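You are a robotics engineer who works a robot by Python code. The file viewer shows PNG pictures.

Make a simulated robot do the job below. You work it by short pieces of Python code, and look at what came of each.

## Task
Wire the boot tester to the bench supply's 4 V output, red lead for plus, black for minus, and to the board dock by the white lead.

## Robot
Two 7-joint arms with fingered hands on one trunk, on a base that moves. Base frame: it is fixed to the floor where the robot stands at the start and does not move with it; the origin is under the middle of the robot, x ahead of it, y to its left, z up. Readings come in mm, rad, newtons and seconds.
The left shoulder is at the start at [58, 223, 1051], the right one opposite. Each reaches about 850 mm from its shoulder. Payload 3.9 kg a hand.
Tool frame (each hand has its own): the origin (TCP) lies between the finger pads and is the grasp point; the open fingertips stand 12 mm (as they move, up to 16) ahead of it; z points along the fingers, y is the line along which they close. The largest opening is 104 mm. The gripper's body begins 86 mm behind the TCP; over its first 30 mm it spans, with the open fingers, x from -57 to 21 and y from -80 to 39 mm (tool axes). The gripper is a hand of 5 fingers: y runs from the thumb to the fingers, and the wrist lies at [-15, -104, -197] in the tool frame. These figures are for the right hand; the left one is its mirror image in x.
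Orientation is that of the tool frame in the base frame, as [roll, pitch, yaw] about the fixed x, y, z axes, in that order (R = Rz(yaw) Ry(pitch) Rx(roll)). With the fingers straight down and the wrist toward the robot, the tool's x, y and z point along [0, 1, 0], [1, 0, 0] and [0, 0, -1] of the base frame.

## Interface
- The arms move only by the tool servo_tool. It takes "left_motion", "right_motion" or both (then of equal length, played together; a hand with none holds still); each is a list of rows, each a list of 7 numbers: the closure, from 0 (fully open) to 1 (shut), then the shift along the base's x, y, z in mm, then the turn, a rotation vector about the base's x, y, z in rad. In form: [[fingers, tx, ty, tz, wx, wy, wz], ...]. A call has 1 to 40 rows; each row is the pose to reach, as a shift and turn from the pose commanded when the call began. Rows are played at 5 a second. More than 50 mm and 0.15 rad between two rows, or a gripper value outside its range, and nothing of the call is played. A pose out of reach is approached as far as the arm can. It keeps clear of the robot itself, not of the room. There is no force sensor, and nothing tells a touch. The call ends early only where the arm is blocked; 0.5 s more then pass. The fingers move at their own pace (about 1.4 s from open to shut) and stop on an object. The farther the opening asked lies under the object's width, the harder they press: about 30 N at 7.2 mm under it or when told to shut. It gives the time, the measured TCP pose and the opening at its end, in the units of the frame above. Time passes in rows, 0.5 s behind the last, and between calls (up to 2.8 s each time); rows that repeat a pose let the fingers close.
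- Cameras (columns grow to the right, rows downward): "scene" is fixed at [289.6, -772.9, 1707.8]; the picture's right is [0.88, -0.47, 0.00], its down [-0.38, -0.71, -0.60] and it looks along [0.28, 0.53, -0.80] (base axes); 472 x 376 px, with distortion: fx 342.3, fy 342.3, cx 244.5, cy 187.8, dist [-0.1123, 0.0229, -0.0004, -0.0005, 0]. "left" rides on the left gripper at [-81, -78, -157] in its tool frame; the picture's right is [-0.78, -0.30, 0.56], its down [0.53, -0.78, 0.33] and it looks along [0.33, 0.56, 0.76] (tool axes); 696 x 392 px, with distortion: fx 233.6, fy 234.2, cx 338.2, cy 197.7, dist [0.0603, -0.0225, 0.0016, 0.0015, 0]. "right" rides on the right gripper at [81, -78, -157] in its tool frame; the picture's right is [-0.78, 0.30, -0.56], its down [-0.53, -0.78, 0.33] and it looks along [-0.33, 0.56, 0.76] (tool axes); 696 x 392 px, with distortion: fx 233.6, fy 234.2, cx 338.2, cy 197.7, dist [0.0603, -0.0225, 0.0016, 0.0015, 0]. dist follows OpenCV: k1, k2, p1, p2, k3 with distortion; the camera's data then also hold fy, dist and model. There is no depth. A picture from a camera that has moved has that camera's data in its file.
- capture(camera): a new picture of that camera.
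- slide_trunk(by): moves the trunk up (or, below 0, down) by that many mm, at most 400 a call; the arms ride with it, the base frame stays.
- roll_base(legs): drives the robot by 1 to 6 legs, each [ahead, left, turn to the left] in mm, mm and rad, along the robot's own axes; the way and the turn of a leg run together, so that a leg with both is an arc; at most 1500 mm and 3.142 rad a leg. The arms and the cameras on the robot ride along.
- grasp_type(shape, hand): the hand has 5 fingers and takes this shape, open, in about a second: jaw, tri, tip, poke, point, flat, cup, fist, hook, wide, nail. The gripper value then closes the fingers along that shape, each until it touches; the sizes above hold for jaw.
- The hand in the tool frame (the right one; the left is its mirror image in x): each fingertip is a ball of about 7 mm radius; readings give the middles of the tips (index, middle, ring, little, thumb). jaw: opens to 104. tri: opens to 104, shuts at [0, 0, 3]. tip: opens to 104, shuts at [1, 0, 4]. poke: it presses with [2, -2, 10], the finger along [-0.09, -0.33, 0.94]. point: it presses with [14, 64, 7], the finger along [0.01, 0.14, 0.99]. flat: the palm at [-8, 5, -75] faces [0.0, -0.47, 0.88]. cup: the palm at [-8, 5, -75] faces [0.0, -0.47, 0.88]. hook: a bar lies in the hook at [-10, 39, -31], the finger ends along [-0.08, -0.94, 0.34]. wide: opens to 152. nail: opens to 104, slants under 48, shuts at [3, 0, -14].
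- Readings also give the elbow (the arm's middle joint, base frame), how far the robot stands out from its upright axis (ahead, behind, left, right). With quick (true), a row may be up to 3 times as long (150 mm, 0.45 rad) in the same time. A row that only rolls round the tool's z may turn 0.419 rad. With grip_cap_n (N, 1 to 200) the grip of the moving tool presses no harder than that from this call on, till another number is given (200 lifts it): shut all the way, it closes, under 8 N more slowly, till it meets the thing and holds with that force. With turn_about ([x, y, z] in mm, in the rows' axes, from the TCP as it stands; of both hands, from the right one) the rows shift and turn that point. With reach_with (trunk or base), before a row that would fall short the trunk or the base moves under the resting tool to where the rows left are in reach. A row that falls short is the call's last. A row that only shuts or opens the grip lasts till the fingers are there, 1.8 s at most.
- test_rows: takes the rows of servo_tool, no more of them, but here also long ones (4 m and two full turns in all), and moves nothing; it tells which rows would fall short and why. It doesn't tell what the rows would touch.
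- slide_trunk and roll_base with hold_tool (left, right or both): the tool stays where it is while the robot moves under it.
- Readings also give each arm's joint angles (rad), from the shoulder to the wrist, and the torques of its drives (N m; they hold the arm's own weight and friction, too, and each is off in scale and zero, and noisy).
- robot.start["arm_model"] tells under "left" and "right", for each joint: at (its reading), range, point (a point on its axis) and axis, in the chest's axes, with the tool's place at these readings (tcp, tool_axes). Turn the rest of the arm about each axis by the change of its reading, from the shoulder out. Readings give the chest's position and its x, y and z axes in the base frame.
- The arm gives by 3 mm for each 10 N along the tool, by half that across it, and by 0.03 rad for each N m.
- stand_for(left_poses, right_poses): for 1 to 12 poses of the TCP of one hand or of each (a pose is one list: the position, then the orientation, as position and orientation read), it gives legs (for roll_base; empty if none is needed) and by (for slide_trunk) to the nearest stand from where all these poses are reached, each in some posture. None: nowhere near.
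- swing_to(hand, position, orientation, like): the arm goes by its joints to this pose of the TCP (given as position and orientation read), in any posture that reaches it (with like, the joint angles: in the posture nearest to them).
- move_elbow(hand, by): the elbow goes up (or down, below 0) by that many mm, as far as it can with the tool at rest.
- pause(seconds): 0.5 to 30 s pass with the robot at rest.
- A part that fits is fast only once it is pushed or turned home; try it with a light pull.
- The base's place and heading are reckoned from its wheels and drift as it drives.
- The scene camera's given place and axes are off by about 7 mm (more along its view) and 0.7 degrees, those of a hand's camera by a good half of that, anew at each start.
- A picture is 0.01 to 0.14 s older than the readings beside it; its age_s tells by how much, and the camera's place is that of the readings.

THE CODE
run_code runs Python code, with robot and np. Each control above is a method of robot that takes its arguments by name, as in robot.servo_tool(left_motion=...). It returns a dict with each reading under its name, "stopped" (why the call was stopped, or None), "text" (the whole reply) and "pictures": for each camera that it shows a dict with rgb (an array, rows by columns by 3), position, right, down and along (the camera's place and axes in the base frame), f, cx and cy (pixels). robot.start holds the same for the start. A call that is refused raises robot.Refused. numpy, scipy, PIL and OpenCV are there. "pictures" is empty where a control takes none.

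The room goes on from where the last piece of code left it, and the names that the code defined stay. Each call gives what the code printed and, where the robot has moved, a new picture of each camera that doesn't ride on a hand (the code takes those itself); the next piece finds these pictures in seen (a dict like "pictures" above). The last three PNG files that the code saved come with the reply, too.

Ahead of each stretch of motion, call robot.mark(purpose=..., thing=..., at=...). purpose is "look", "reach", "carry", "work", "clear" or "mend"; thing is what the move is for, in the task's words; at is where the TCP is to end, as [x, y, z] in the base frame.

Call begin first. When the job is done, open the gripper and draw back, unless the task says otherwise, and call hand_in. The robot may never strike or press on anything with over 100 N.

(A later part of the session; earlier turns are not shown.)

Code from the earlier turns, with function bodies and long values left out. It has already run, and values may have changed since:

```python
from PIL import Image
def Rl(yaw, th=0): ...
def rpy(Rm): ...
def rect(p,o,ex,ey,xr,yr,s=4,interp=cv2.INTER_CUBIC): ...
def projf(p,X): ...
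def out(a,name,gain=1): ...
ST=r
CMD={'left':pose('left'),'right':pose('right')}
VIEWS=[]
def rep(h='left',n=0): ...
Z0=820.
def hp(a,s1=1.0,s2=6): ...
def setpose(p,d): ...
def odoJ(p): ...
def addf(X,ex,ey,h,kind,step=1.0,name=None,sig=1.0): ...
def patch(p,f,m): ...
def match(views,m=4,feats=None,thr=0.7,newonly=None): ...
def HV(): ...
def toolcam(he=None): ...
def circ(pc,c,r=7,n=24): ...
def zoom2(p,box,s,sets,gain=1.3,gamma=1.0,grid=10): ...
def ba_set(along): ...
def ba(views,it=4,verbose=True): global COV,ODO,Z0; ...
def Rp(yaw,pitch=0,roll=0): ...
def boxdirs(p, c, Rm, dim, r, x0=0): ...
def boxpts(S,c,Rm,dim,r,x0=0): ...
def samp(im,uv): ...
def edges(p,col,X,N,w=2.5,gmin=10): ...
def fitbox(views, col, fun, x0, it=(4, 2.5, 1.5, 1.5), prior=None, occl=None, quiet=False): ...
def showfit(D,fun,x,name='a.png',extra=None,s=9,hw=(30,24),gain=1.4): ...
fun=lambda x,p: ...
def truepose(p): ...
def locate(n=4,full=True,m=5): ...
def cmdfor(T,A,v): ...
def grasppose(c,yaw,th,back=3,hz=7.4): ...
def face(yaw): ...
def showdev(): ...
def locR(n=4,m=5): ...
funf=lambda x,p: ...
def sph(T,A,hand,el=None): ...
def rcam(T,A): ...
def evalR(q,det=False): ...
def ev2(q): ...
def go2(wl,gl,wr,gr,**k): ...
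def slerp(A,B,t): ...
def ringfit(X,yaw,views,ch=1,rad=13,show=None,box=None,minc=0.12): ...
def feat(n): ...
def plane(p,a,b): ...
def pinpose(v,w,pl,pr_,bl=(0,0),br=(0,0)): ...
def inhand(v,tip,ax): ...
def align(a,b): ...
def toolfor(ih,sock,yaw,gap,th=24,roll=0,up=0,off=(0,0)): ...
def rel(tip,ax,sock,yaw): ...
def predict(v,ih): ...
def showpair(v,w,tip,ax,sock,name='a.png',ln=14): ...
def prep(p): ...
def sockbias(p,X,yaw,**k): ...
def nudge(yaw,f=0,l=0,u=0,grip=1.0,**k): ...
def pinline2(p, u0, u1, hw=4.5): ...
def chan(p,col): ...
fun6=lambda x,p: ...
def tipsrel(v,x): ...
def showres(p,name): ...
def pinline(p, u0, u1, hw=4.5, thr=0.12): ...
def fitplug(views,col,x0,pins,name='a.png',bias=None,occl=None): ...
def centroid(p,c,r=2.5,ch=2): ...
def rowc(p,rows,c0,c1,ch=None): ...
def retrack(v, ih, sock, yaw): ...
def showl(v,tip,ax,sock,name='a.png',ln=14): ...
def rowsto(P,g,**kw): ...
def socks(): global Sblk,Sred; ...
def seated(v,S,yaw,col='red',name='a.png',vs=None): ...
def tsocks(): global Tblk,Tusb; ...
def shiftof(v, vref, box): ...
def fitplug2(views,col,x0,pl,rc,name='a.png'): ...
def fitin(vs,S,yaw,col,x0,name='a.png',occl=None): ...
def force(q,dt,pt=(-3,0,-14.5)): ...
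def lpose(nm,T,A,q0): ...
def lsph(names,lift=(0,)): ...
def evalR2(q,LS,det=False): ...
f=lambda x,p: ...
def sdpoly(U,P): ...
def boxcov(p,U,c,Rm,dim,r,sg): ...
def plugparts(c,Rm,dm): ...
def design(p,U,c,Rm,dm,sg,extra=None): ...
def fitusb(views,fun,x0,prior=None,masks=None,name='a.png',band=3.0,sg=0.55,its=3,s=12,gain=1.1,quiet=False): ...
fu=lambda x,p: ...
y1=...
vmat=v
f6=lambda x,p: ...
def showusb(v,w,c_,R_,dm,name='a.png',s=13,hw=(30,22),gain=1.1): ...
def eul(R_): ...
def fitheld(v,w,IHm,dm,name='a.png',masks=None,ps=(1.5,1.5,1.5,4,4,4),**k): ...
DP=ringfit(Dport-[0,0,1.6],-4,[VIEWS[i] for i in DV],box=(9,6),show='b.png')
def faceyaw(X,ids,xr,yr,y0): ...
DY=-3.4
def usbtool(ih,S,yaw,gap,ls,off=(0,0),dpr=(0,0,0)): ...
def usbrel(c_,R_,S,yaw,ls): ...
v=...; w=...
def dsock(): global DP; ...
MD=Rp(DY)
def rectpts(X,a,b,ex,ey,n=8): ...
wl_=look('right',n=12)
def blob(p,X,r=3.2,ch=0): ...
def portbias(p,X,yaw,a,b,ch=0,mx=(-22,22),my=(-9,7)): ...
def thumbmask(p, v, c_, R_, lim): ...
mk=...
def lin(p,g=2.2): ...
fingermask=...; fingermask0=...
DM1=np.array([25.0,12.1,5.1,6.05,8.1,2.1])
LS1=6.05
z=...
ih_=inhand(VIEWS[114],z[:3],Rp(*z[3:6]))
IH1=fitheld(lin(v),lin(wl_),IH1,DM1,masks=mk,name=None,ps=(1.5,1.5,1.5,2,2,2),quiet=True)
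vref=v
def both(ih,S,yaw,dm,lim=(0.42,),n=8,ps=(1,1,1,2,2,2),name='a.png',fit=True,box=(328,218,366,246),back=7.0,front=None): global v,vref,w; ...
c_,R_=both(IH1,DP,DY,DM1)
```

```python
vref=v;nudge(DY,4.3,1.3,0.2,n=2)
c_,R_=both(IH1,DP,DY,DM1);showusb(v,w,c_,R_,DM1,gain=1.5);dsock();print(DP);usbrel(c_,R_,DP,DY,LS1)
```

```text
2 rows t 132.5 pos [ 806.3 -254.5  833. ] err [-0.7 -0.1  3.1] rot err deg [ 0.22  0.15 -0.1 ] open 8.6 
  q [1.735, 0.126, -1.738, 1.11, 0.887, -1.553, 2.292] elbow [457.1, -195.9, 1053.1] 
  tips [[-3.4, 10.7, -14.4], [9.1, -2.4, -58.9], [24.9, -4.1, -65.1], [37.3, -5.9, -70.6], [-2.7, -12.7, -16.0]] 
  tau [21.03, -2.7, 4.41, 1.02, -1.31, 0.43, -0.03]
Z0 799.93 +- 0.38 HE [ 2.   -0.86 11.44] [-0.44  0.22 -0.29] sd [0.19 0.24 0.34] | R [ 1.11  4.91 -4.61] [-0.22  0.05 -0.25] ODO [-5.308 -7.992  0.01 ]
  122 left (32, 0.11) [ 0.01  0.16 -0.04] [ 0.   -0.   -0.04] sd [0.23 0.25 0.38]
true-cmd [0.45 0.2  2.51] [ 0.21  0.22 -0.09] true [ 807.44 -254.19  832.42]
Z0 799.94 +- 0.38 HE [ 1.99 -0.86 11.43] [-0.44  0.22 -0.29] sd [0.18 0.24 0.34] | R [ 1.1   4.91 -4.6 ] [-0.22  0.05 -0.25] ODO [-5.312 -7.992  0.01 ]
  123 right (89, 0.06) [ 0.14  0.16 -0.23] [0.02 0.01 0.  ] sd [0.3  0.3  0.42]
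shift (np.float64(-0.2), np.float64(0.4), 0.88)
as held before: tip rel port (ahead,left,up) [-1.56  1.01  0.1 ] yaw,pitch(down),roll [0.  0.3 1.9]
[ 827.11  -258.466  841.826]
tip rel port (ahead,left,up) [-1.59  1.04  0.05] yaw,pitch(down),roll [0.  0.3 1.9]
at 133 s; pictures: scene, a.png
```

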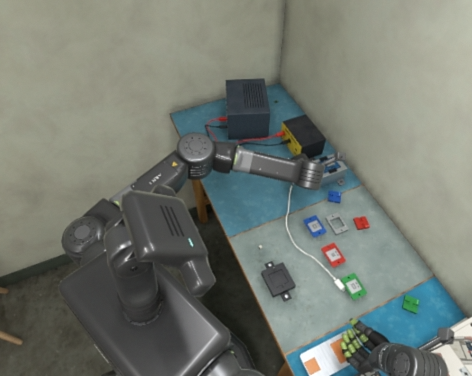

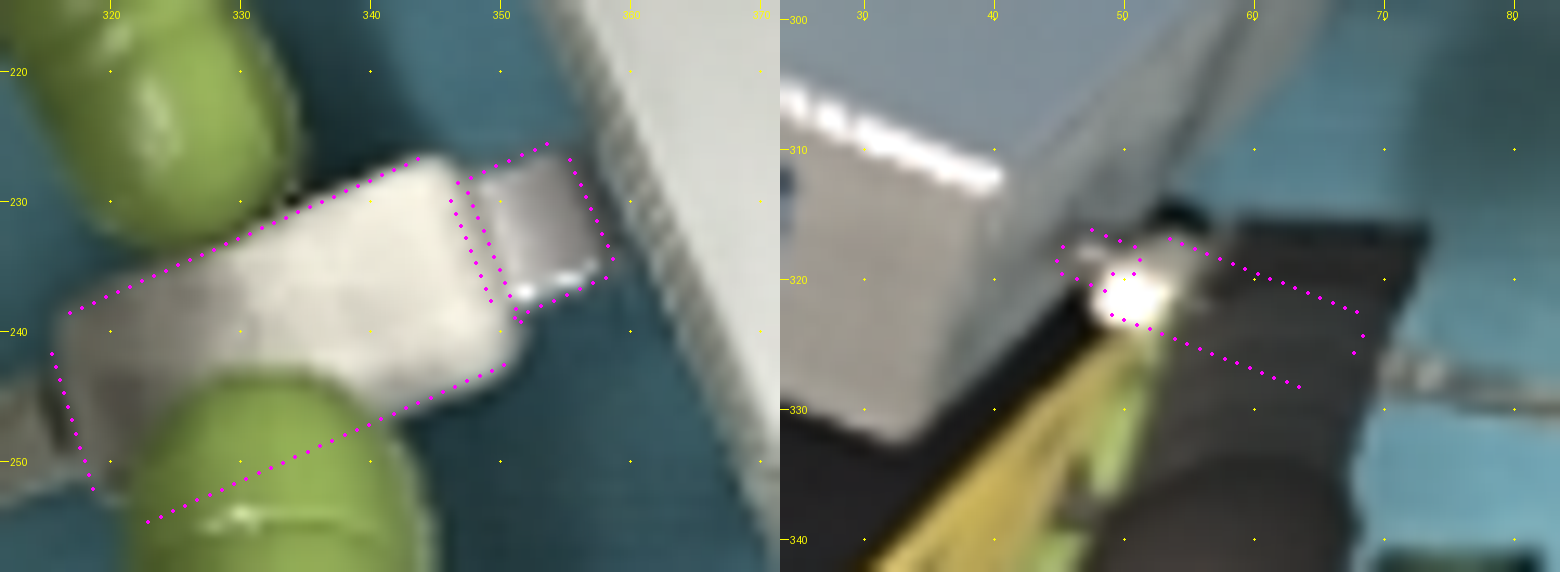

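```python
def leftfit(v,ih,dm,S,yaw,cut=True,name=None):
    # left view only: the height in the hand and the pitch are kept
    c_,R_=predict(v,ih);e0=eul(R_);M_=Rp(yaw)
    a,b=projf(v,[S+M_@[-0.7,-8,-42*0],S+M_@[-0.7,8,0]]);ms=[]
    for dz in (-40,13):
        a,b=projf(v,[S+M_@[0,-8,dz],S+M_@[0,8,dz]]);d=(b-a)/np.linalg.norm(b-a);n=np.array([-d[1],d[0]]);n*=np.sign((projf(v,c_-R_[:,0]*20)[0]-a)@n);ms.append((a,n))
    mk_={v['id']:lambda U:np.all([(U-a)@n>1.0 for a,n in ms],0)&(U[:,0]>316)}
    z=fitusb([lin(v)],lambda x,p:(c_+M_@[x[0],x[1],0],Rp(e0[0]+x[2],e0[1],e0[2]),dm),[0,0,0],masks=mk_,name=name,gain=2.5,quiet=True,its=2)
    print('left fit moves it by',z.round(2),end=' -> ');c2,R2=c_+M_@[z[0],z[1],0],Rp(e0[0]+z[2],e0[1],e0[2]);usbrel(c2,R2,S,yaw,dm[3]);return inhand(v,c2,R2)
for i in (117,120,122): leftfit(VIEWS[i],IH1,DM1,DP,DY,name='a.png')
```

```text
left fit moves it by [-0.07  0.05  0.13] -> tip rel port (ahead,left,up) [-17.49   1.96   1.22] yaw,pitch(down),roll [0.2 0.2 1.9]
left fit moves it by [-0.62  0.09 -0.32] -> tip rel port (ahead,left,up) [-6.13 -1.33 -0.25] yaw,pitch(down),roll [-0.3  0.2  1.9]
left fit moves it by [-0.45 -0.25 -1.79] -> tip rel port (ahead,left,up) [-2.05  0.6   0.05] yaw,pitch(down),roll [-1.8  0.3  1.9]
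at 133 s; pictures: a.png
```

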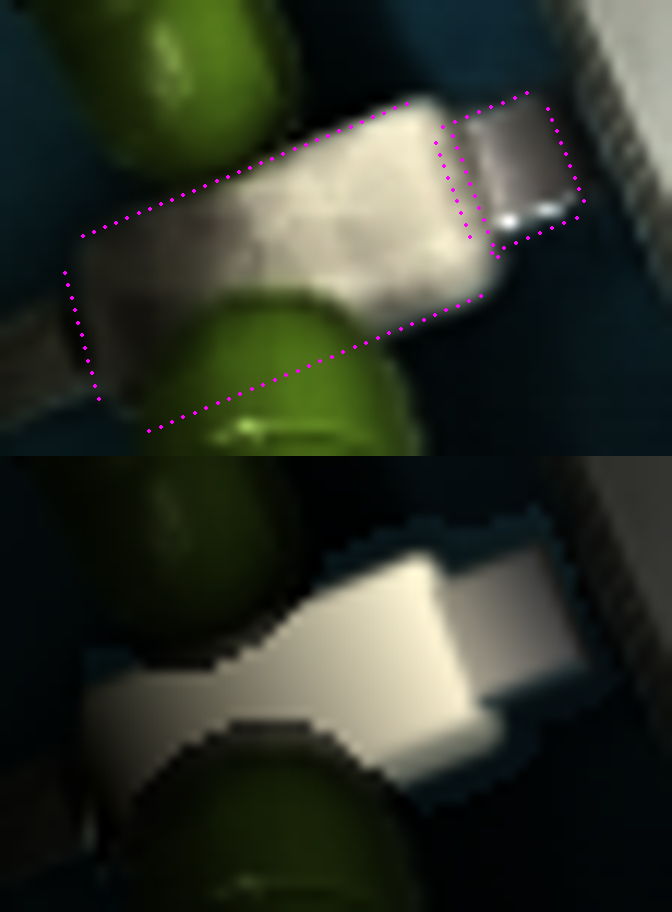

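```python
def edgeoff(p,A_,B_,sgn,ch='hue',hw=3.0):
    a=np.asarray(p['rgb'],np.float32);al=(a/255)**2.2;g=(al[...,0]-0.45*al[...,2]) if ch=='hue' else al[...,0]
    A_=np.array(A_,float);B_=np.array(B_,float);d=(B_-A_)/np.linalg.norm(B_-A_);n=sgn*np.array([-d[1],d[0]]);s_=np.arange(-hw,hw+.01,.1);o=[]
    for t in np.linspace(0,1,10):
        pr=samp(g.astype(np.float32),A_+(B_-A_)*t+s_[:,None]*n);hi_=pr[6:14].mean();lo_=pr[-10:].mean();o.append(s_[10]+np.clip((pr[10:]-lo_)/(hi_-lo_),0,1).sum()*.1)
    return round(float(np.median(o)),2)
c_,R_=predict(v,IH1)
E_={'far front':([-1.5,5.6,2.1],[-7,5.6,2.1],1),'far rear':([-21,5.6,2.1],[-24,5.6,2.1],1),'near':([-1.5,-5.6,-2.1],[-6,-5.6,-2.1],-1),'shell far':([5,4,1],[1.5,4,1],1),'tip':([6,-3,1],[6,3,1],1)}
for k,(a,b,sg_) in E_.items():
    A_,B_=projf(v,c_+np.array([a,b])@R_.T);print(k,[edgeoff(VIEWS[i],A_,B_,sg_) for i in (117,120,122)])
Image.fromarray(np.hstack([np.array(zoom2(VIEWS[i],(334,218,366,250),17,[],gain=1.4,grid=5)) for i in (117,120,122)])).save('a.png')
```

```text
far front [0.27, 0.25, -0.02]
far rear [0.23, 0.26, 0.44]
near [-0.35, -0.32, -0.06]
shell far [0.12, 0.1, -0.44]
tip [0.53, -0.05, -1.03]
at 133 s; pictures: a.png
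```

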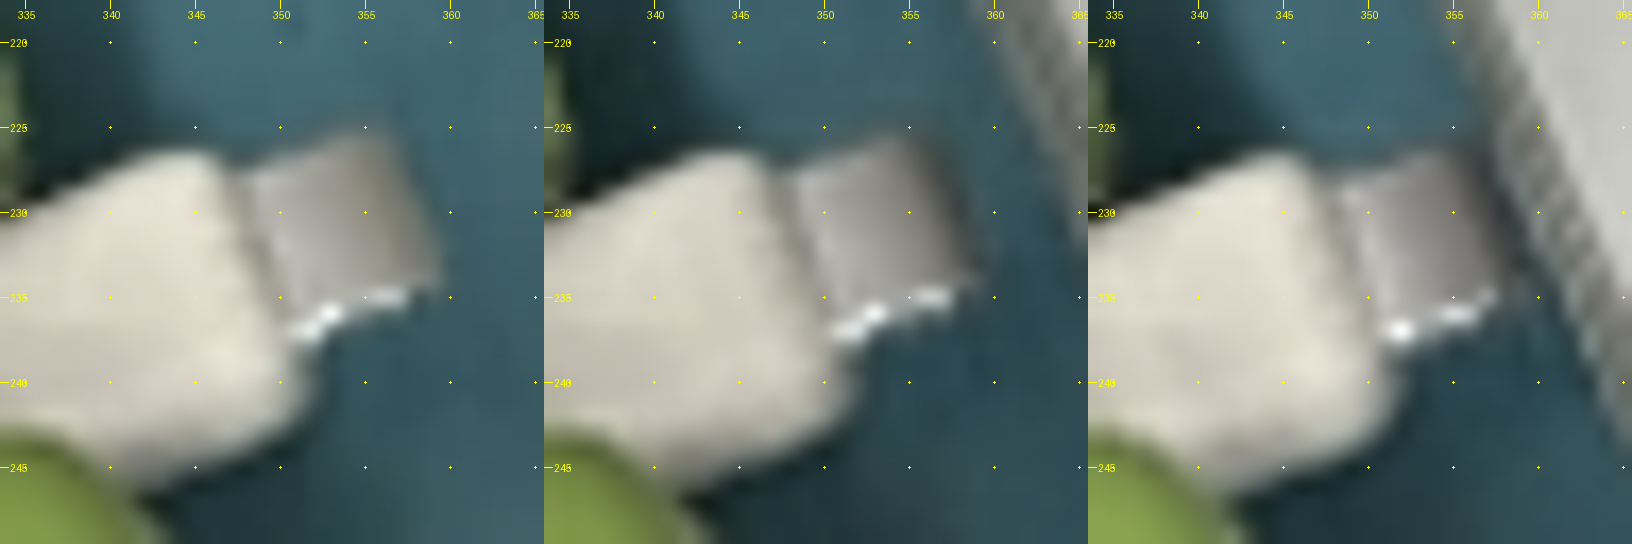

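```python
def side(wv,vv,ih,xr=(-45,12),yr=(-12,12),s=14):
    c_,R_=predict(vv,ih);return rect(wv,c_,R_[:,0],R_[:,2],xr,yr,s)
ims=[]
for a_,b_ in ((119,117),(121,120),(123,122)):
    im=side(VIEWS[a_],VIEWS[b_],IH1);im=np.clip(im*1.3,0,255);im[168,::6]=(255,0,255);im[::6,630]=(255,0,255);ims.append(im)
    g=(side(VIEWS[a_],VIEWS[b_],IH1,(-7,1),(-9,9),10)[...,0]/255)**2.2;pr=g[:,25:70].mean(1);zs=np.arange(9,-9,-.1)[:len(pr)];al=np.clip(pr-.45*pr.max(),0,None)
    g2=side(VIEWS[a_],VIEWS[b_],IH1,(-33,-28),(-9,9),10);h=(g2[...,0]-g2[...,2]).mean(1);al2=np.clip(h-(h.min()+h.max())/2,0,None)
    g3=(side(VIEWS[a_],VIEWS[b_],IH1,(2,5),(-4,4),10)[...,0]/255)**2.2;p3=g3.mean(1);al3=np.clip(p3-.7*p3.max(),0,None)
    print(a_,'top face z',((al*zs).sum()/al.sum()).round(2),'relief z',((al2*zs).sum()/al2.sum()).round(2),'shell glint',((al3*np.arange(4,-4,-.1)[:len(p3)]).sum()/al3.sum()).round(2))
out(np.vstack(ims),'a.png')
```

```text
119 top face z 1.97 relief z 1.73 shell glint -0.31
121 top face z 2.26 relief z 0.69 shell glint -0.1
123 top face z 2.11 relief z 2.08 shell glint -0.36
at 133 s; pictures: a.png
```

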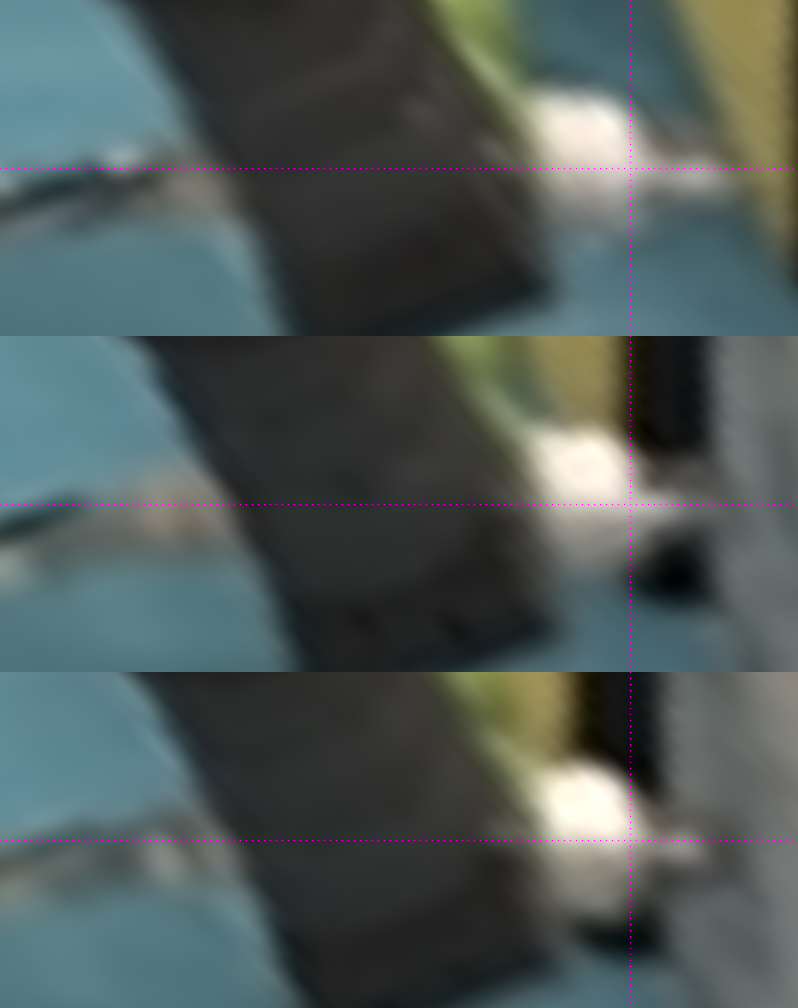

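```python
c_,R_=predict(v,IH1);piv=c_-R_[:,0]*13;Rz=Rp(-1.3);IH1=inhand(v,piv+Rz@(c_-piv),Rz@R_);usbrel(*predict(v,IH1),DP,DY,LS1)
vref=v;nudge(DY,1.1,-0.35,0.0,n=1)
c_,R_=both(IH1,DP,DY,DM1);showusb(v,w,c_,R_,DM1,gain=1.5)
def edgecmp(vs,ih,dm):
    c_,R_=predict(vs[-1],ih);W_=dm[1]/2-.45;H_=dm[2]/2-.45
    for k,(a,b,sg_) in {'far front':([-1.5,W_,H_],[-7,W_,H_],1),'far rear':([4-dm[0],W_,H_],[1-dm[0],W_,H_],1),'near':([-1.5,-W_,-H_],[-6,-W_,-H_],-1),'shell far':([4,dm[4]/2,dm[5]/2],[1.5,dm[4]/2,dm[5]/2],1)}.items():
        A_,B_=projf(vs[-1],c_+np.array([a,b])@R_.T);print(k,[edgeoff(p,A_,B_,sg_) for p in vs],end='; ')
    print()
edgecmp([vref,v],IH1,DM1)
```

```text
tip rel port (ahead,left,up) [-1.59  0.61  0.05] yaw,pitch(down),roll [-1.3  0.3  1.9]
1 rows t 132.9 pos [ 806.7 -254.8  831.2] err [-1.4  0.   1.3] rot err deg [ 0.15  0.04 -0.07] open 8.6 
  q [1.733, 0.122, -1.738, 1.105, 0.887, -1.552, 2.292] elbow [458.6, -196.0, 1049.2] 
  tips [[-3.4, 10.7, -14.4], [9.1, -2.4, -58.9], [24.9, -4.1, -65.1], [37.3, -5.9, -70.6], [-2.7, -12.7, -16.0]] 
  tau [21.04, -3.33, 4.37, 0.43, -1.18, 0.65, -0.15]
Z0 799.93 +- 0.38 HE [ 1.97 -0.89 11.44] [-0.44  0.22 -0.29] sd [0.18 0.24 0.34] | R [ 1.1   4.88 -4.62] [-0.22  0.05 -0.25] ODO [-5.329 -7.986  0.01 ]
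  124 left (31, 0.1) [-0.91  0.29  0.68] [-0.01 -0.03  0.02] sd [0.24 0.25 0.38]
true-cmd [0.12 0.44 2.17] [ 0.24  0.19 -0.05] true [ 808.18 -254.37  832.08]
Z0 799.95 +- 0.38 HE [ 1.96 -0.89 11.43] [-0.44  0.22 -0.29] sd [0.18 0.24 0.34] | R [ 1.08  4.89 -4.62] [-0.22  0.05 -0.25] ODO [-5.33  -7.984  0.01 ]
  125 right (85, 0.05) [ 0.23  0.19 -0.24] [0.02 0.01 0.  ] sd [0.29 0.3  0.41]
shift (np.float64(-0.3), np.float64(-0.1), 0.97)
as held before: tip rel port (ahead,left,up) [-0.85  0.49 -0.3 ] yaw,pitch(down),roll [-1.2  0.2  1.9]
far front [0.18, 0.39]; far rear [0.3, 0.29]; near [-0.25, -0.45]; shell far [-0.08, 0.26];
at 133 s; pictures: scene, a.png
```

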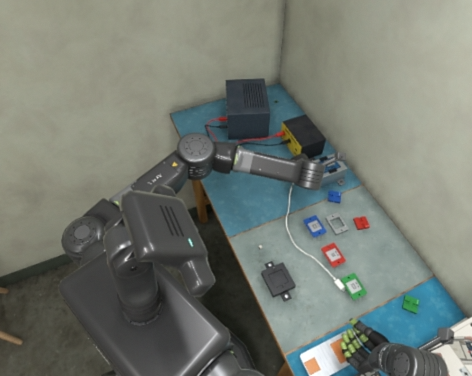

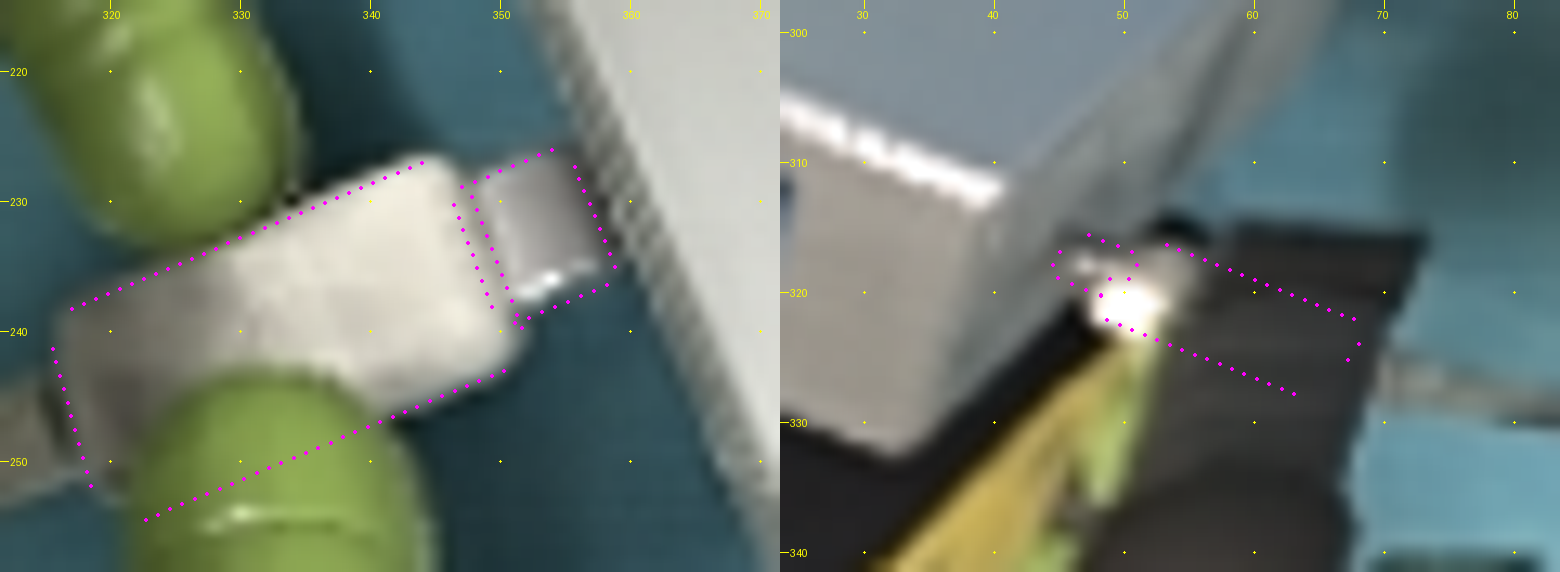

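```python
def swing(ih,deg,piv=13):
    c_,R_=predict(v,ih);p_=c_-R_[:,0]*piv;Rz=Rp(deg);return inhand(v,p_+Rz@(c_-p_),Rz@R_)
IH1=swing(IH1,0.8)
vref=v;nudge(DY,0.3,-0.6,0.15,n=1)
c_,R_=both(IH1,DP,DY,DM1);showusb(v,w,c_,R_,DM1,gain=1.5);edgecmp([VIEWS[117],vref,v],IH1,DM1)
def sidez(wv,vv,ih,dm):
    g=(side(wv,vv,ih,(-7,1),(-9,9),10)[...,0]/255)**2.2;pr=g[:,25:70].mean(1);zs=np.arange(9,-9,-.1)[:len(pr)];al=np.clip(pr-.45*pr.max(),0,None)
    g3=(side(wv,vv,ih,(2,4),(-4,4),10)[...,0]/255)**2.2;p3=g3.mean(1);al3=np.clip(p3-.7*p3.max(),0,None)
    print('top face z',((al*zs).sum()/al.sum()).round(2),'shell glint',((al3*np.arange(4,-4,-.1)[:len(p3)]).sum()/al3.sum()).round(2))
sidez(VIEWS[125],vref,IH1,DM1);sidez(w,v,IH1,DM1)
```

```text
1 rows t 133.4 pos [ 807.2 -254.7  830.8] err [-1.1  0.7  0.7] rot err deg [ 0.15  0.04 -0.07] open 8.7 
  q [1.731, 0.12, -1.738, 1.103, 0.885, -1.552, 2.292] elbow [459.6, -196.0, 1051.7] 
  tips [[-3.4, 10.7, -14.4], [9.1, -2.4, -58.9], [24.9, -4.1, -65.1], [37.3, -5.9, -70.6], [-2.7, -12.7, -16.0]] 
  tau [20.55, -3.79, 4.9, 0.15, -1.16, 0.64, -0.01]
Z0 799.96 +- 0.38 HE [ 1.97 -0.91 11.4 ] [-0.44  0.22 -0.29] sd [0.18 0.24 0.34] | R [ 1.09  4.9  -4.63] [-0.22  0.05 -0.25] ODO [-5.314 -7.967  0.01 ]
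  126 left (30, 0.06) [0.21 0.3  0.6 ] [-0.08  0.04  0.05] sd [0.23 0.25 0.37]
true-cmd [0.2  0.11 1.76] [ 0.25  0.12 -0.05] true [ 808.52 -255.31  831.82]
Z0 799.98 +- 0.38 HE [ 1.96 -0.92 11.39] [-0.44  0.22 -0.28] sd [0.18 0.24 0.34] | R [ 1.07  4.91 -4.63] [-0.23  0.05 -0.25] ODO [-5.315 -7.965  0.01 ]
  127 right (86, 0.06) [ 0.22  0.22 -0.26] [0.02 0.01 0.01] sd [0.28 0.29 0.41]
shift (np.float64(-0.3), np.float64(-0.3), 0.97)
as held before: tip rel port (ahead,left,up) [-0.46 -0.17 -0.53] yaw,pitch(down),roll [-0.4  0.2  1.9]
far front [0.42, 0.28, 0.65]; far rear [0.21, 0.41, 0.17]; near [-0.47, -0.34, -0.64]; shell far [0.29, 0.04, 0.5]; 
top face z 2.32 shell glint 0.31
top face z 2.79 shell glint 0.44
at 133 s; pictures: scene, a.png
```

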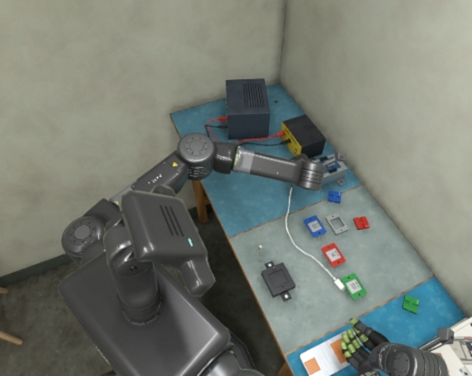

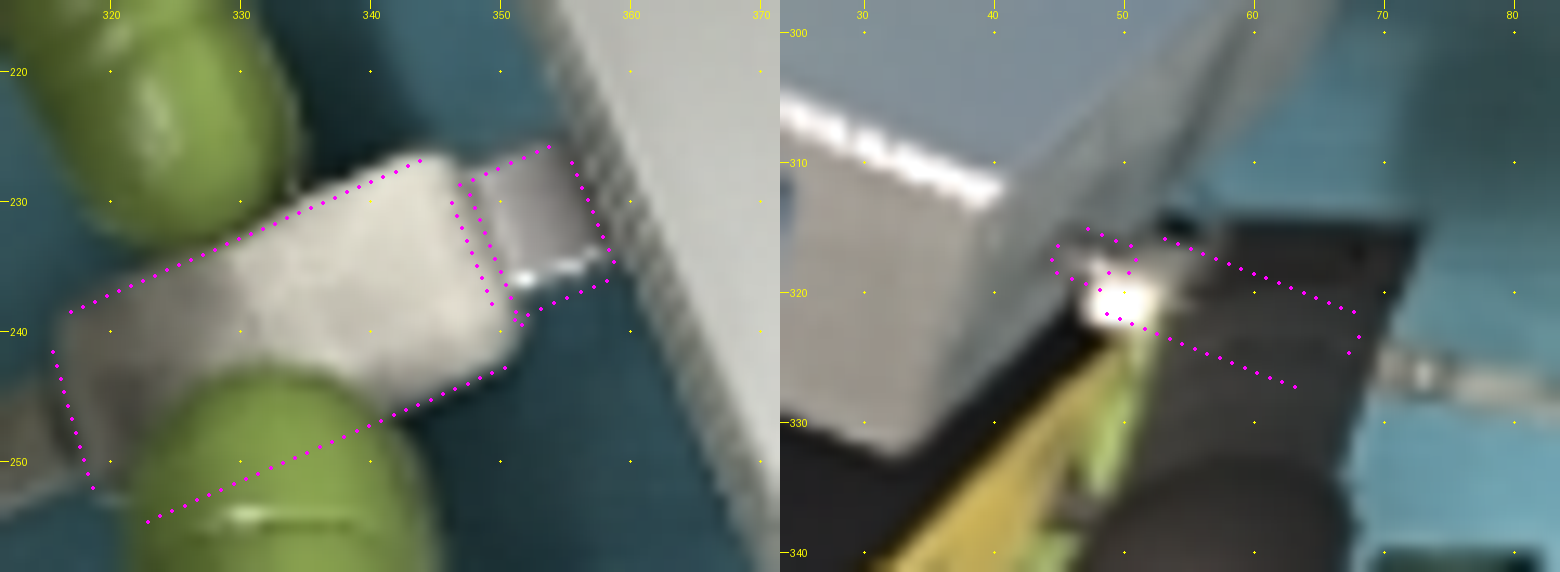

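```python
t0=np.mean([[21.03,-2.7,4.41,1.02,-1.31,0.43,-0.03],[20.69,-1.68,3.87,0.92,-1.01,0.15,-0.06],[21.04,-3.33,4.37,0.43,-1.18,0.65,-0.15]],0)
M=MD
vref=v;nudge(DY,3.6,0.0,0.0,n=2)
c_,R_=both(IH1,DP,DY,DM1,box=(322,222,352,246));showusb(v,w,c_,R_,DM1,gain=1.5);edgecmp([VIEWS[117],vref,v],IH1,DM1)
print(force(ST['left_joint angles'],np.array(ST['left_joint torques'])-t0))
```

```text
2 rows t 134.0 pos [ 809.9 -255.6  832.1] err [-2.  0.  2.] rot err deg [ 0.15  0.04 -0.07] open 9.0 
  q [1.73, 0.11, -1.737, 1.082, 0.885, -1.548, 2.283] elbow [464.1, -200.9, 1049.0] 
  tips [[-3.4, 10.7, -14.4], [9.1, -2.4, -58.9], [24.9, -4.1, -65.1], [37.3, -5.9, -70.6], [-2.5, -12.8, -15.8]] 
  tau [21.58, -4.08, 4.8, 0.3, -1.53, 1.21, -0.02]
Z0 800.0 +- 0.37 HE [ 1.97 -0.96 11.38] [-0.44  0.22 -0.28] sd [0.18 0.24 0.34] | R [ 1.09  4.91 -4.69] [-0.23  0.05 -0.25] ODO [-5.301 -7.954  0.01 ]
  128 left (31, 0.07) [-0.15  0.92 -0.34] [ 0.02 -0.02  0.02] sd [0.22 0.24 0.37]
true-cmd [-1.13 -0.38  1.61] [ 0.25  0.18 -0.  ] true [ 810.79 -256.02  831.67]
Z0 800.02 +- 0.37 HE [ 1.96 -0.96 11.36] [-0.44  0.22 -0.28] sd [0.18 0.24 0.34] | R [ 1.08  4.91 -4.7 ] [-0.23  0.05 -0.25] ODO [-5.302 -7.967  0.01 ]
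  129 right (86, 0.05) [ 0.19  0.2  -0.27] [0.02 0.01 0.  ] sd [0.28 0.29 0.41]
shift (np.float64(-0.7), np.float64(0.3), 0.96)
as held before: tip rel port (ahead,left,up) [ 1.86 -0.72 -0.7 ] yaw,pitch(down),roll [-0.4  0.2  1.9]
far front [0.47, 0.71, 0.67]; far rear [0.25, 0.2, 0.36]; near [-0.5, -0.67, -0.71]; shell far [0.34, 0.55, 0.64]; 
(array([ 6. , -0.8, -0.7]), array([ 0.01,  0.31,  0.03,  0.45, -0.05,  0.3 ,  0.05]))
at 134 s; pictures: scene, a.png
```

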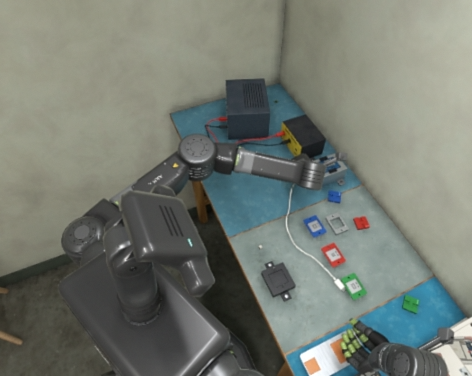

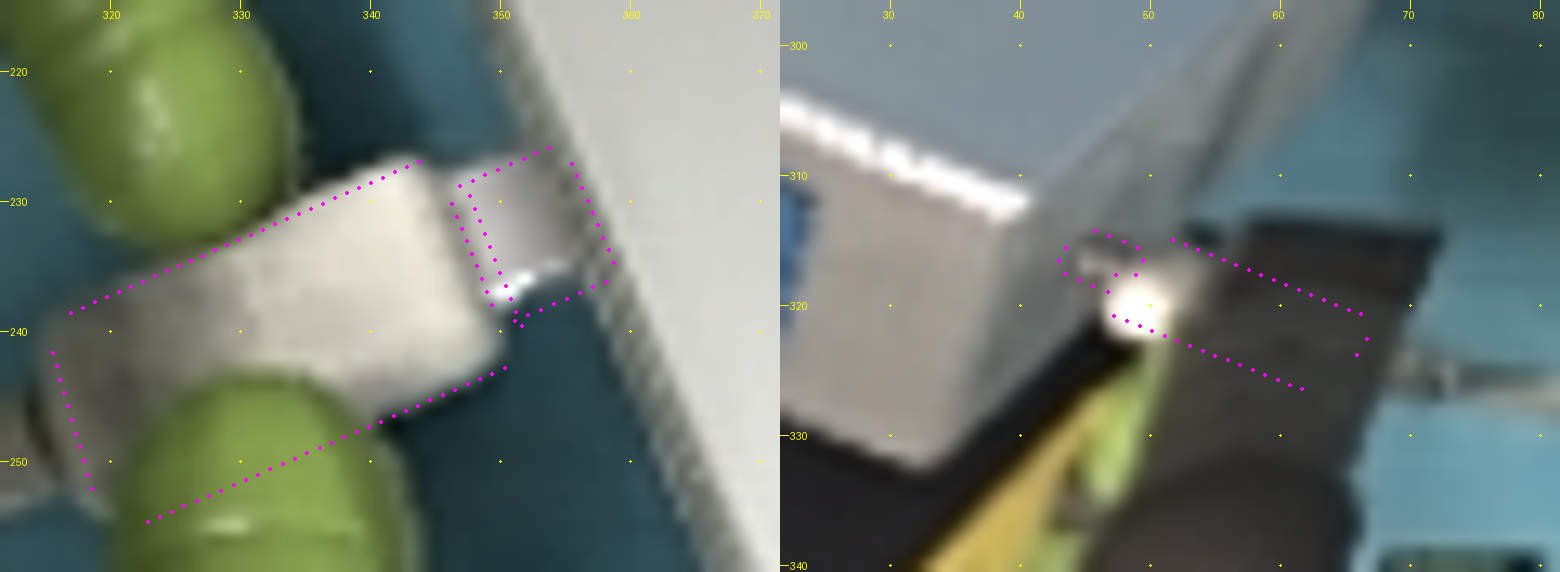

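```python
def plan(p,S,yaw,dz,xr=(-42,8),yr=(-13,13),s=14):
    M_=Rp(yaw);im=np.clip(rect(p,S+[0,0,dz],M_[:,0],M_[:,1],xr,yr,s)*1.4,0,255);im[int(yr[1]*s),::6]=(255,0,255);im[::6,int(-xr[0]*s)]=(255,0,255)
    for k in range(-35,1,5): im[-14:,int((k-xr[0])*s)]=(255,255,0)
    return im
def sidew(p,S,yaw,xr=(-42,8),yr=(-13,13),s=14):
    M_=Rp(yaw);im=np.clip(rect(p,S,M_[:,0],[0,0,1],xr,yr,s)*1.3,0,255);im[int(yr[1]*s),::6]=(255,0,255);im[::6,int(-xr[0]*s)]=(255,0,255)
    for k in range(-35,1,5): im[-14:,int((k-xr[0])*s)]=(255,255,0)
    return im
dsock();print(DP)
out(np.vstack([np.hstack([plan(VIEWS[i],DP,DY,2.5),sidew(VIEWS[i+1],DP,DY)]) for i in (122,126,128)]),'a.png')
```

```text
[ 827.154 -258.503  841.913]
at 134 s; pictures: a.png
```

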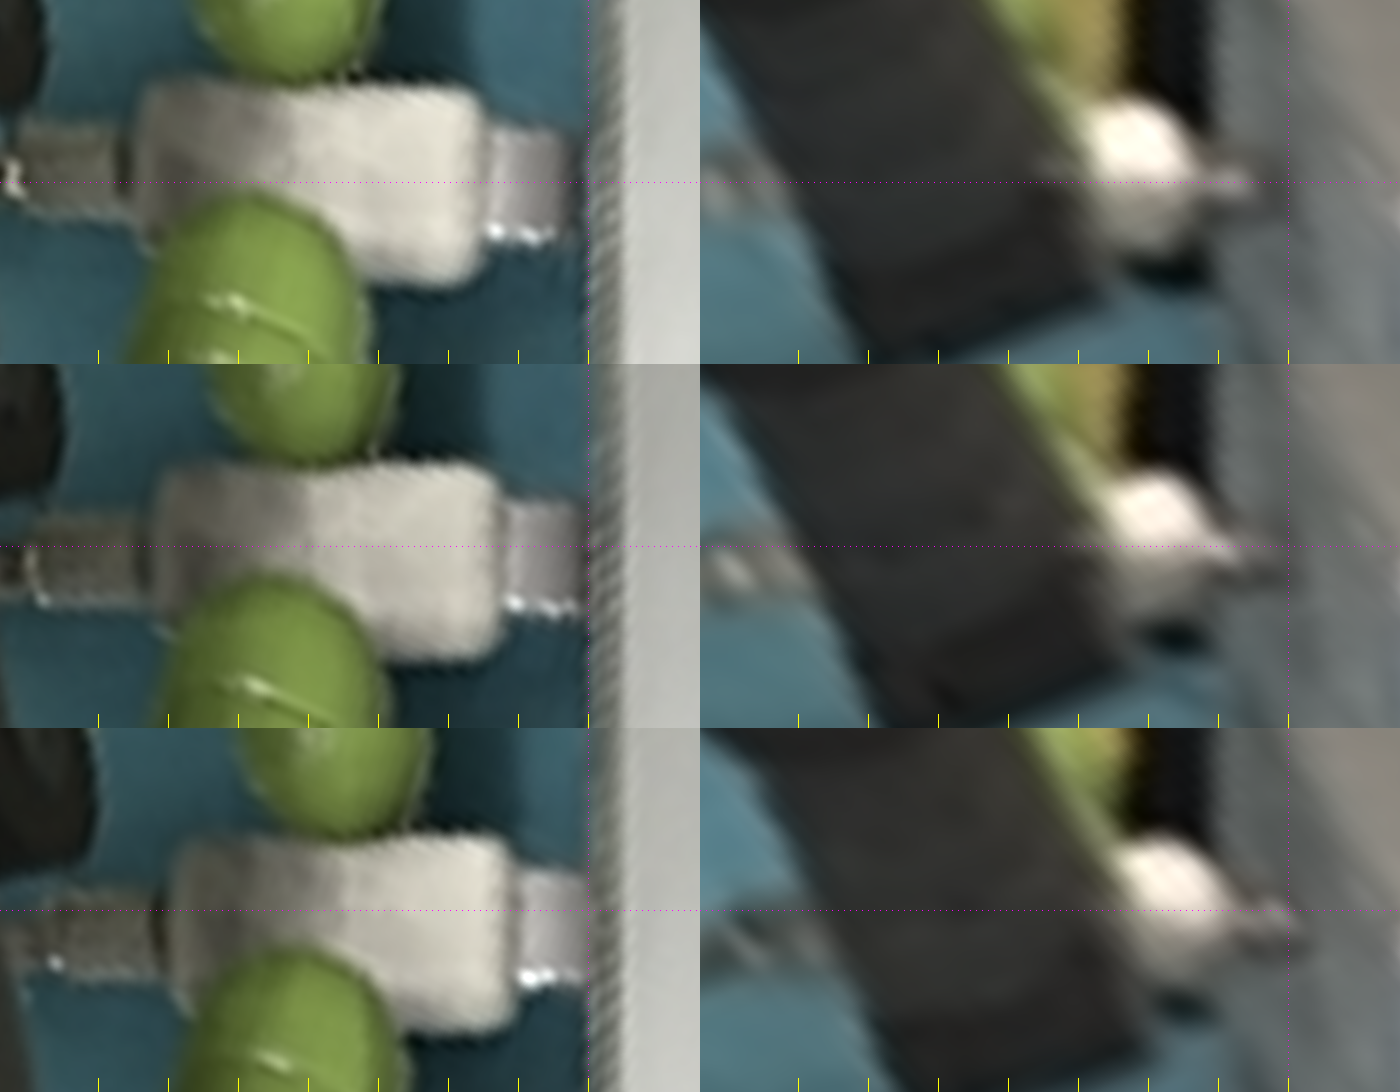

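```python
vref=v;T0=CMD['left'][0]
rowsto([T0+MD@[0.3,0.5,1.0],T0+MD@[1.6,0.6,1.1],T0+MD@[3.0,0.6,1.1]],[1,1,1],grip_cap_n=25)
c_,R_=both(IH1,DP,DY,DM1,box=(322,222,352,246))
print(force(ST['left_joint angles'],np.array(ST['left_joint torques'])-t0))
out(np.vstack([np.hstack([plan(a_,DP,DY,2.5),sidew(b_,DP,DY)]) for a_,b_ in ((VIEWS[128],VIEWS[129]),(v,w))]),'a.png')
```

```text
3 rows t 135.2 pos [ 812.6 -254.5  832.1] err [-2.3  0.7  0.9] rot err deg [0.27 0.14 0.09] open 7.4 
  q [1.73, 0.101, -1.733, 1.058, 0.885, -1.543, 2.272] elbow [462.5, -205.6, 1050.7] 
  tips [[-3.1, 9.8, -13.5], [9.1, -2.4, -58.9], [24.9, -4.1, -65.1], [37.3, -5.9, -70.6], [-0.8, -13.7, -14.5]] 
  tau [22.47, -5.47, 5.73, 0.75, -1.59, 2.14, 0.09]
Z0 800.04 +- 0.37 HE [ 1.97 -0.98 11.34] [-0.44  0.22 -0.28] sd [0.18 0.24 0.33] | R [ 1.1   4.93 -4.72] [-0.23  0.05 -0.25] ODO [-5.289 -7.962  0.01 ]
  130 left (34, 0.09) [0.43 0.34 0.04] [ 0.04 -0.07  0.01] sd [0.22 0.24 0.36]
true-cmd [-1.71  0.95  1.88] [0.25 0.19 0.18] true [ 813.24 -254.26  833.04]
Z0 800.08 +- 0.37 HE [ 1.95 -0.98 11.32] [-0.44  0.22 -0.28] sd [0.18 0.24 0.33] | R [ 1.04  4.95 -4.75] [-0.23  0.05 -0.24] ODO [-5.264 -7.963  0.01 ]
  131 right (86, 0.1) [ 1.27 -0.31  0.81] [ 0.04 -0.05 -0.08] sd [0.27 0.29 0.4 ]
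shift (np.float64(-0.3), np.float64(2.2), 0.81)
as held before: tip rel port (ahead,left,up) [4.16 1.29 0.56] yaw,pitch(down),roll [-0.2  0.2  1.9]
(array([ 9.6, -2.5, -0.1]), array([ 0.03,  0.19, -0.12,  0.41, -0.2 ,  0.19,  0.  ]))
at 135 s; pictures: scene, a.png
```

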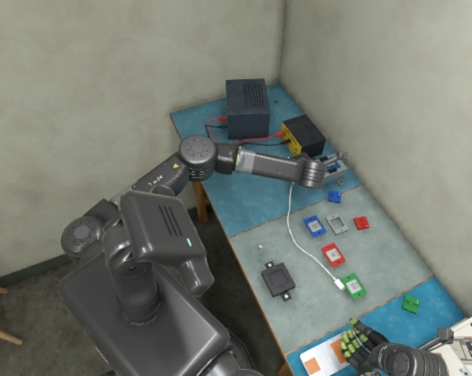

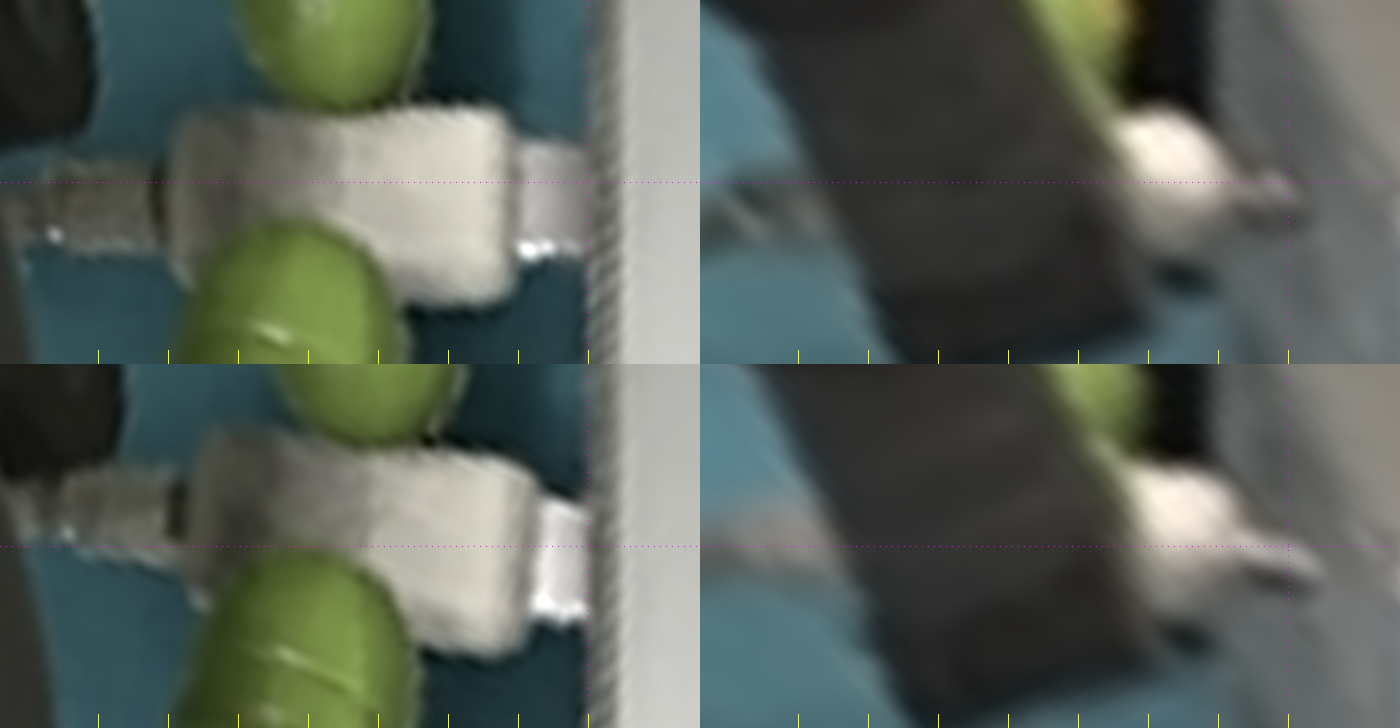

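```python
def fitport(v,w,S,yaw,dm,x0,name='b.png',wmask=None):
    M_=Rp(yaw)
    def f(x,p):
        R_=M_@Rp(x[1],x[2],x[3]);return (S+M_@[0,x[4],x[5]]-R_[:,0]*x[0],R_,dm)
    ms=[]
    for dz in (-40,13):
        a,b=projf(v,[S+M_@[0,-8,dz],S+M_@[0,8,dz]]);d=(b-a)/np.linalg.norm(b-a);n=np.array([-d[1],d[0]]);n*=np.sign((projf(v,S-M_[:,0]*30)[0]-a)@n);ms.append((a,n))
    mk_={v['id']:lambda U:np.all([(U-a)@n>1.0 for a,n in ms],0)}
    vs=[lin(v,1.5)]
    if wmask is not None: vs.append(lin(w,1.5));mk_[w['id']]=wmask
    z=fitusb(vs,f,np.r_[x0,0,0],prior=lambda x:np.r_[x[2]/4,x[3]/4,x[4]/.3,x[5]/.3],masks=mk_,name=name,gain=1.8,quiet=True,s=14);print('gap,yaw,pitch(down),roll,left,up',z.round(2));return z
z=fitport(v,w,DP,DY,DM1,[4.1,-5,0,0])
for p in (VIEWS[120],VIEWS[126],VIEWS[128],v):
    Tt,At=truepose(p);tp=[MD.T@(Tt+At@t-DP) for t in p['tips'][[0,4]]];print(p['id'],tp[0].round(1),tp[1].round(1),((tp[0]+tp[1])/2).round(1))
```

```text
gap,yaw,pitch(down),roll,left,up [  4.96 -11.08 -11.     2.93  -0.06  -0.08]
120 [-25.3  10.6   5.4] [-27.3 -12.7   5.5] [-26.3  -1.    5.4]
126 [-20.3  12.    5.1] [-22.3 -11.4   5.2] [-21.3   0.3   5.2]
128 [-18.   11.5   5. ] [-20.1 -12.    4.8] [-19.   -0.2   4.9]
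130 [-15.6  12.6   5.3] [-18.8 -10.8   4.3] [-17.2   0.9   4.8]
at 135 s; pictures: b.png
```

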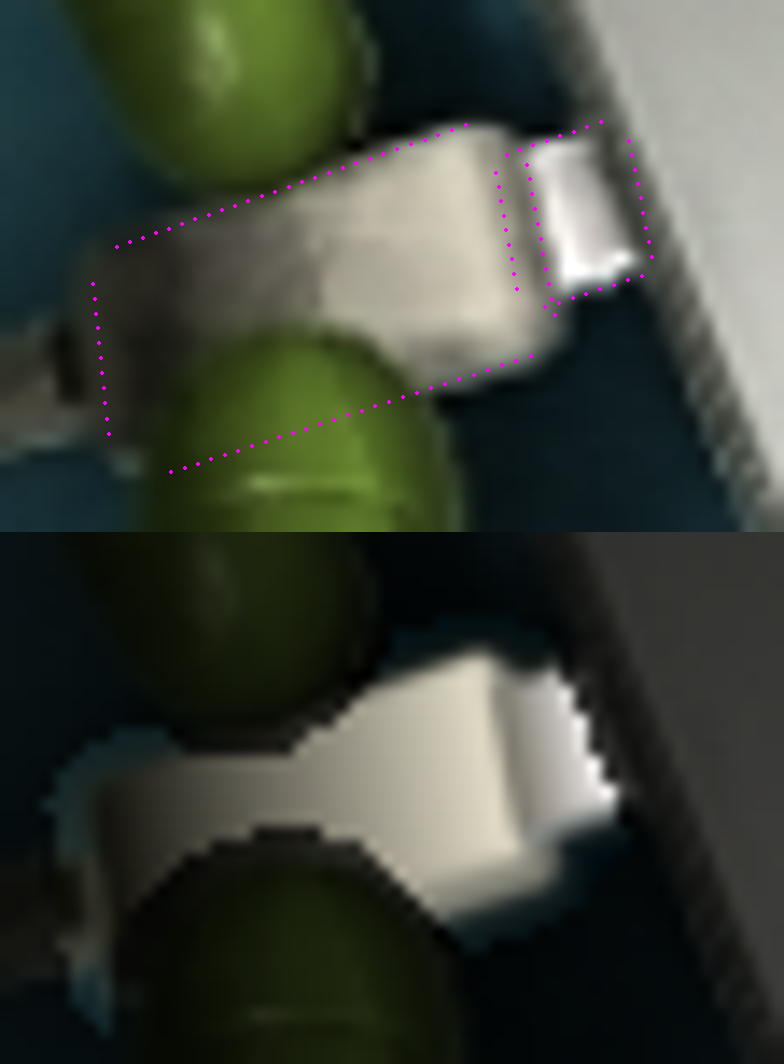

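```python
vref=v;wref=w;T0=CMD['left'][0]
rowsto([T0+MD@[0.3,-1.1,0],T0+MD@[2.0,-1.4,0]],[1,1])
c_,R_=both(IH1,DP,DY,DM1,box=(322,222,352,246))
print(force(ST['left_joint angles'],np.array(ST['left_joint torques'])-t0))
out(np.vstack([np.hstack([plan(a_,DP,DY,2.5),sidew(b_,DP,DY)]) for a_,b_ in ((vref,wref),(v,w))]),'a.png')
```

```text
2 rows t 135.8 pos [ 814.5 -254.9  832.9] err [-2.4  1.8  1.7] rot err deg [0.27 0.14 0.2 ] open 7.4 
  q [1.728, 0.094, -1.733, 1.045, 0.885, -1.541, 2.267] elbow [462.6, -202.1, 1049.3] 
  tips [[-3.6, 11.0, -13.8], [9.1, -2.4, -58.9], [24.9, -4.1, -65.1], [37.3, -5.9, -70.6], [0.0, -12.4, -15.6]] 
  tau [22.5, -5.76, 5.84, 0.65, -1.79, 2.62, 0.11]
Z0 800.09 +- 0.37 HE [ 1.95 -1.01 11.3 ] [-0.44  0.22 -0.28] sd [0.18 0.23 0.33] | R [ 1.06  4.96 -4.78] [-0.23  0.05 -0.24] ODO [-5.257 -7.95   0.01 ]
  132 left (32, 0.08) [-0.16  0.54  0.36] [0.01 0.01 0.07] sd [0.22 0.24 0.36]
true-cmd [-2.5   2.2   1.54] [0.26 0.23 0.25] true [ 814.36 -254.53  832.7 ]
Z0 800.13 +- 0.37 HE [ 1.93 -1.01 11.29] [-0.44  0.22 -0.28] sd [0.18 0.23 0.33] | R [ 1.    4.97 -4.8 ] [-0.23  0.04 -0.24] ODO [-5.226 -7.959  0.01 ]
  133 right (85, 0.07) [ 1.3  -0.33  0.72] [ 0.03 -0.03 -0.08] sd [0.27 0.28 0.4 ]
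shift (np.float64(-0.8), np.float64(0.1), 0.93)
as held before: tip rel port (ahead,left,up) [5.3  1.09 0.23] yaw,pitch(down),roll [-0.1  0.3  1.9]
(array([12.5, -2.5, -0.9]), array([ 0.04,  0.18, -0.14,  0.39, -0.17,  0.19,  0.03]))
at 136 s; pictures: scene, a.png
```

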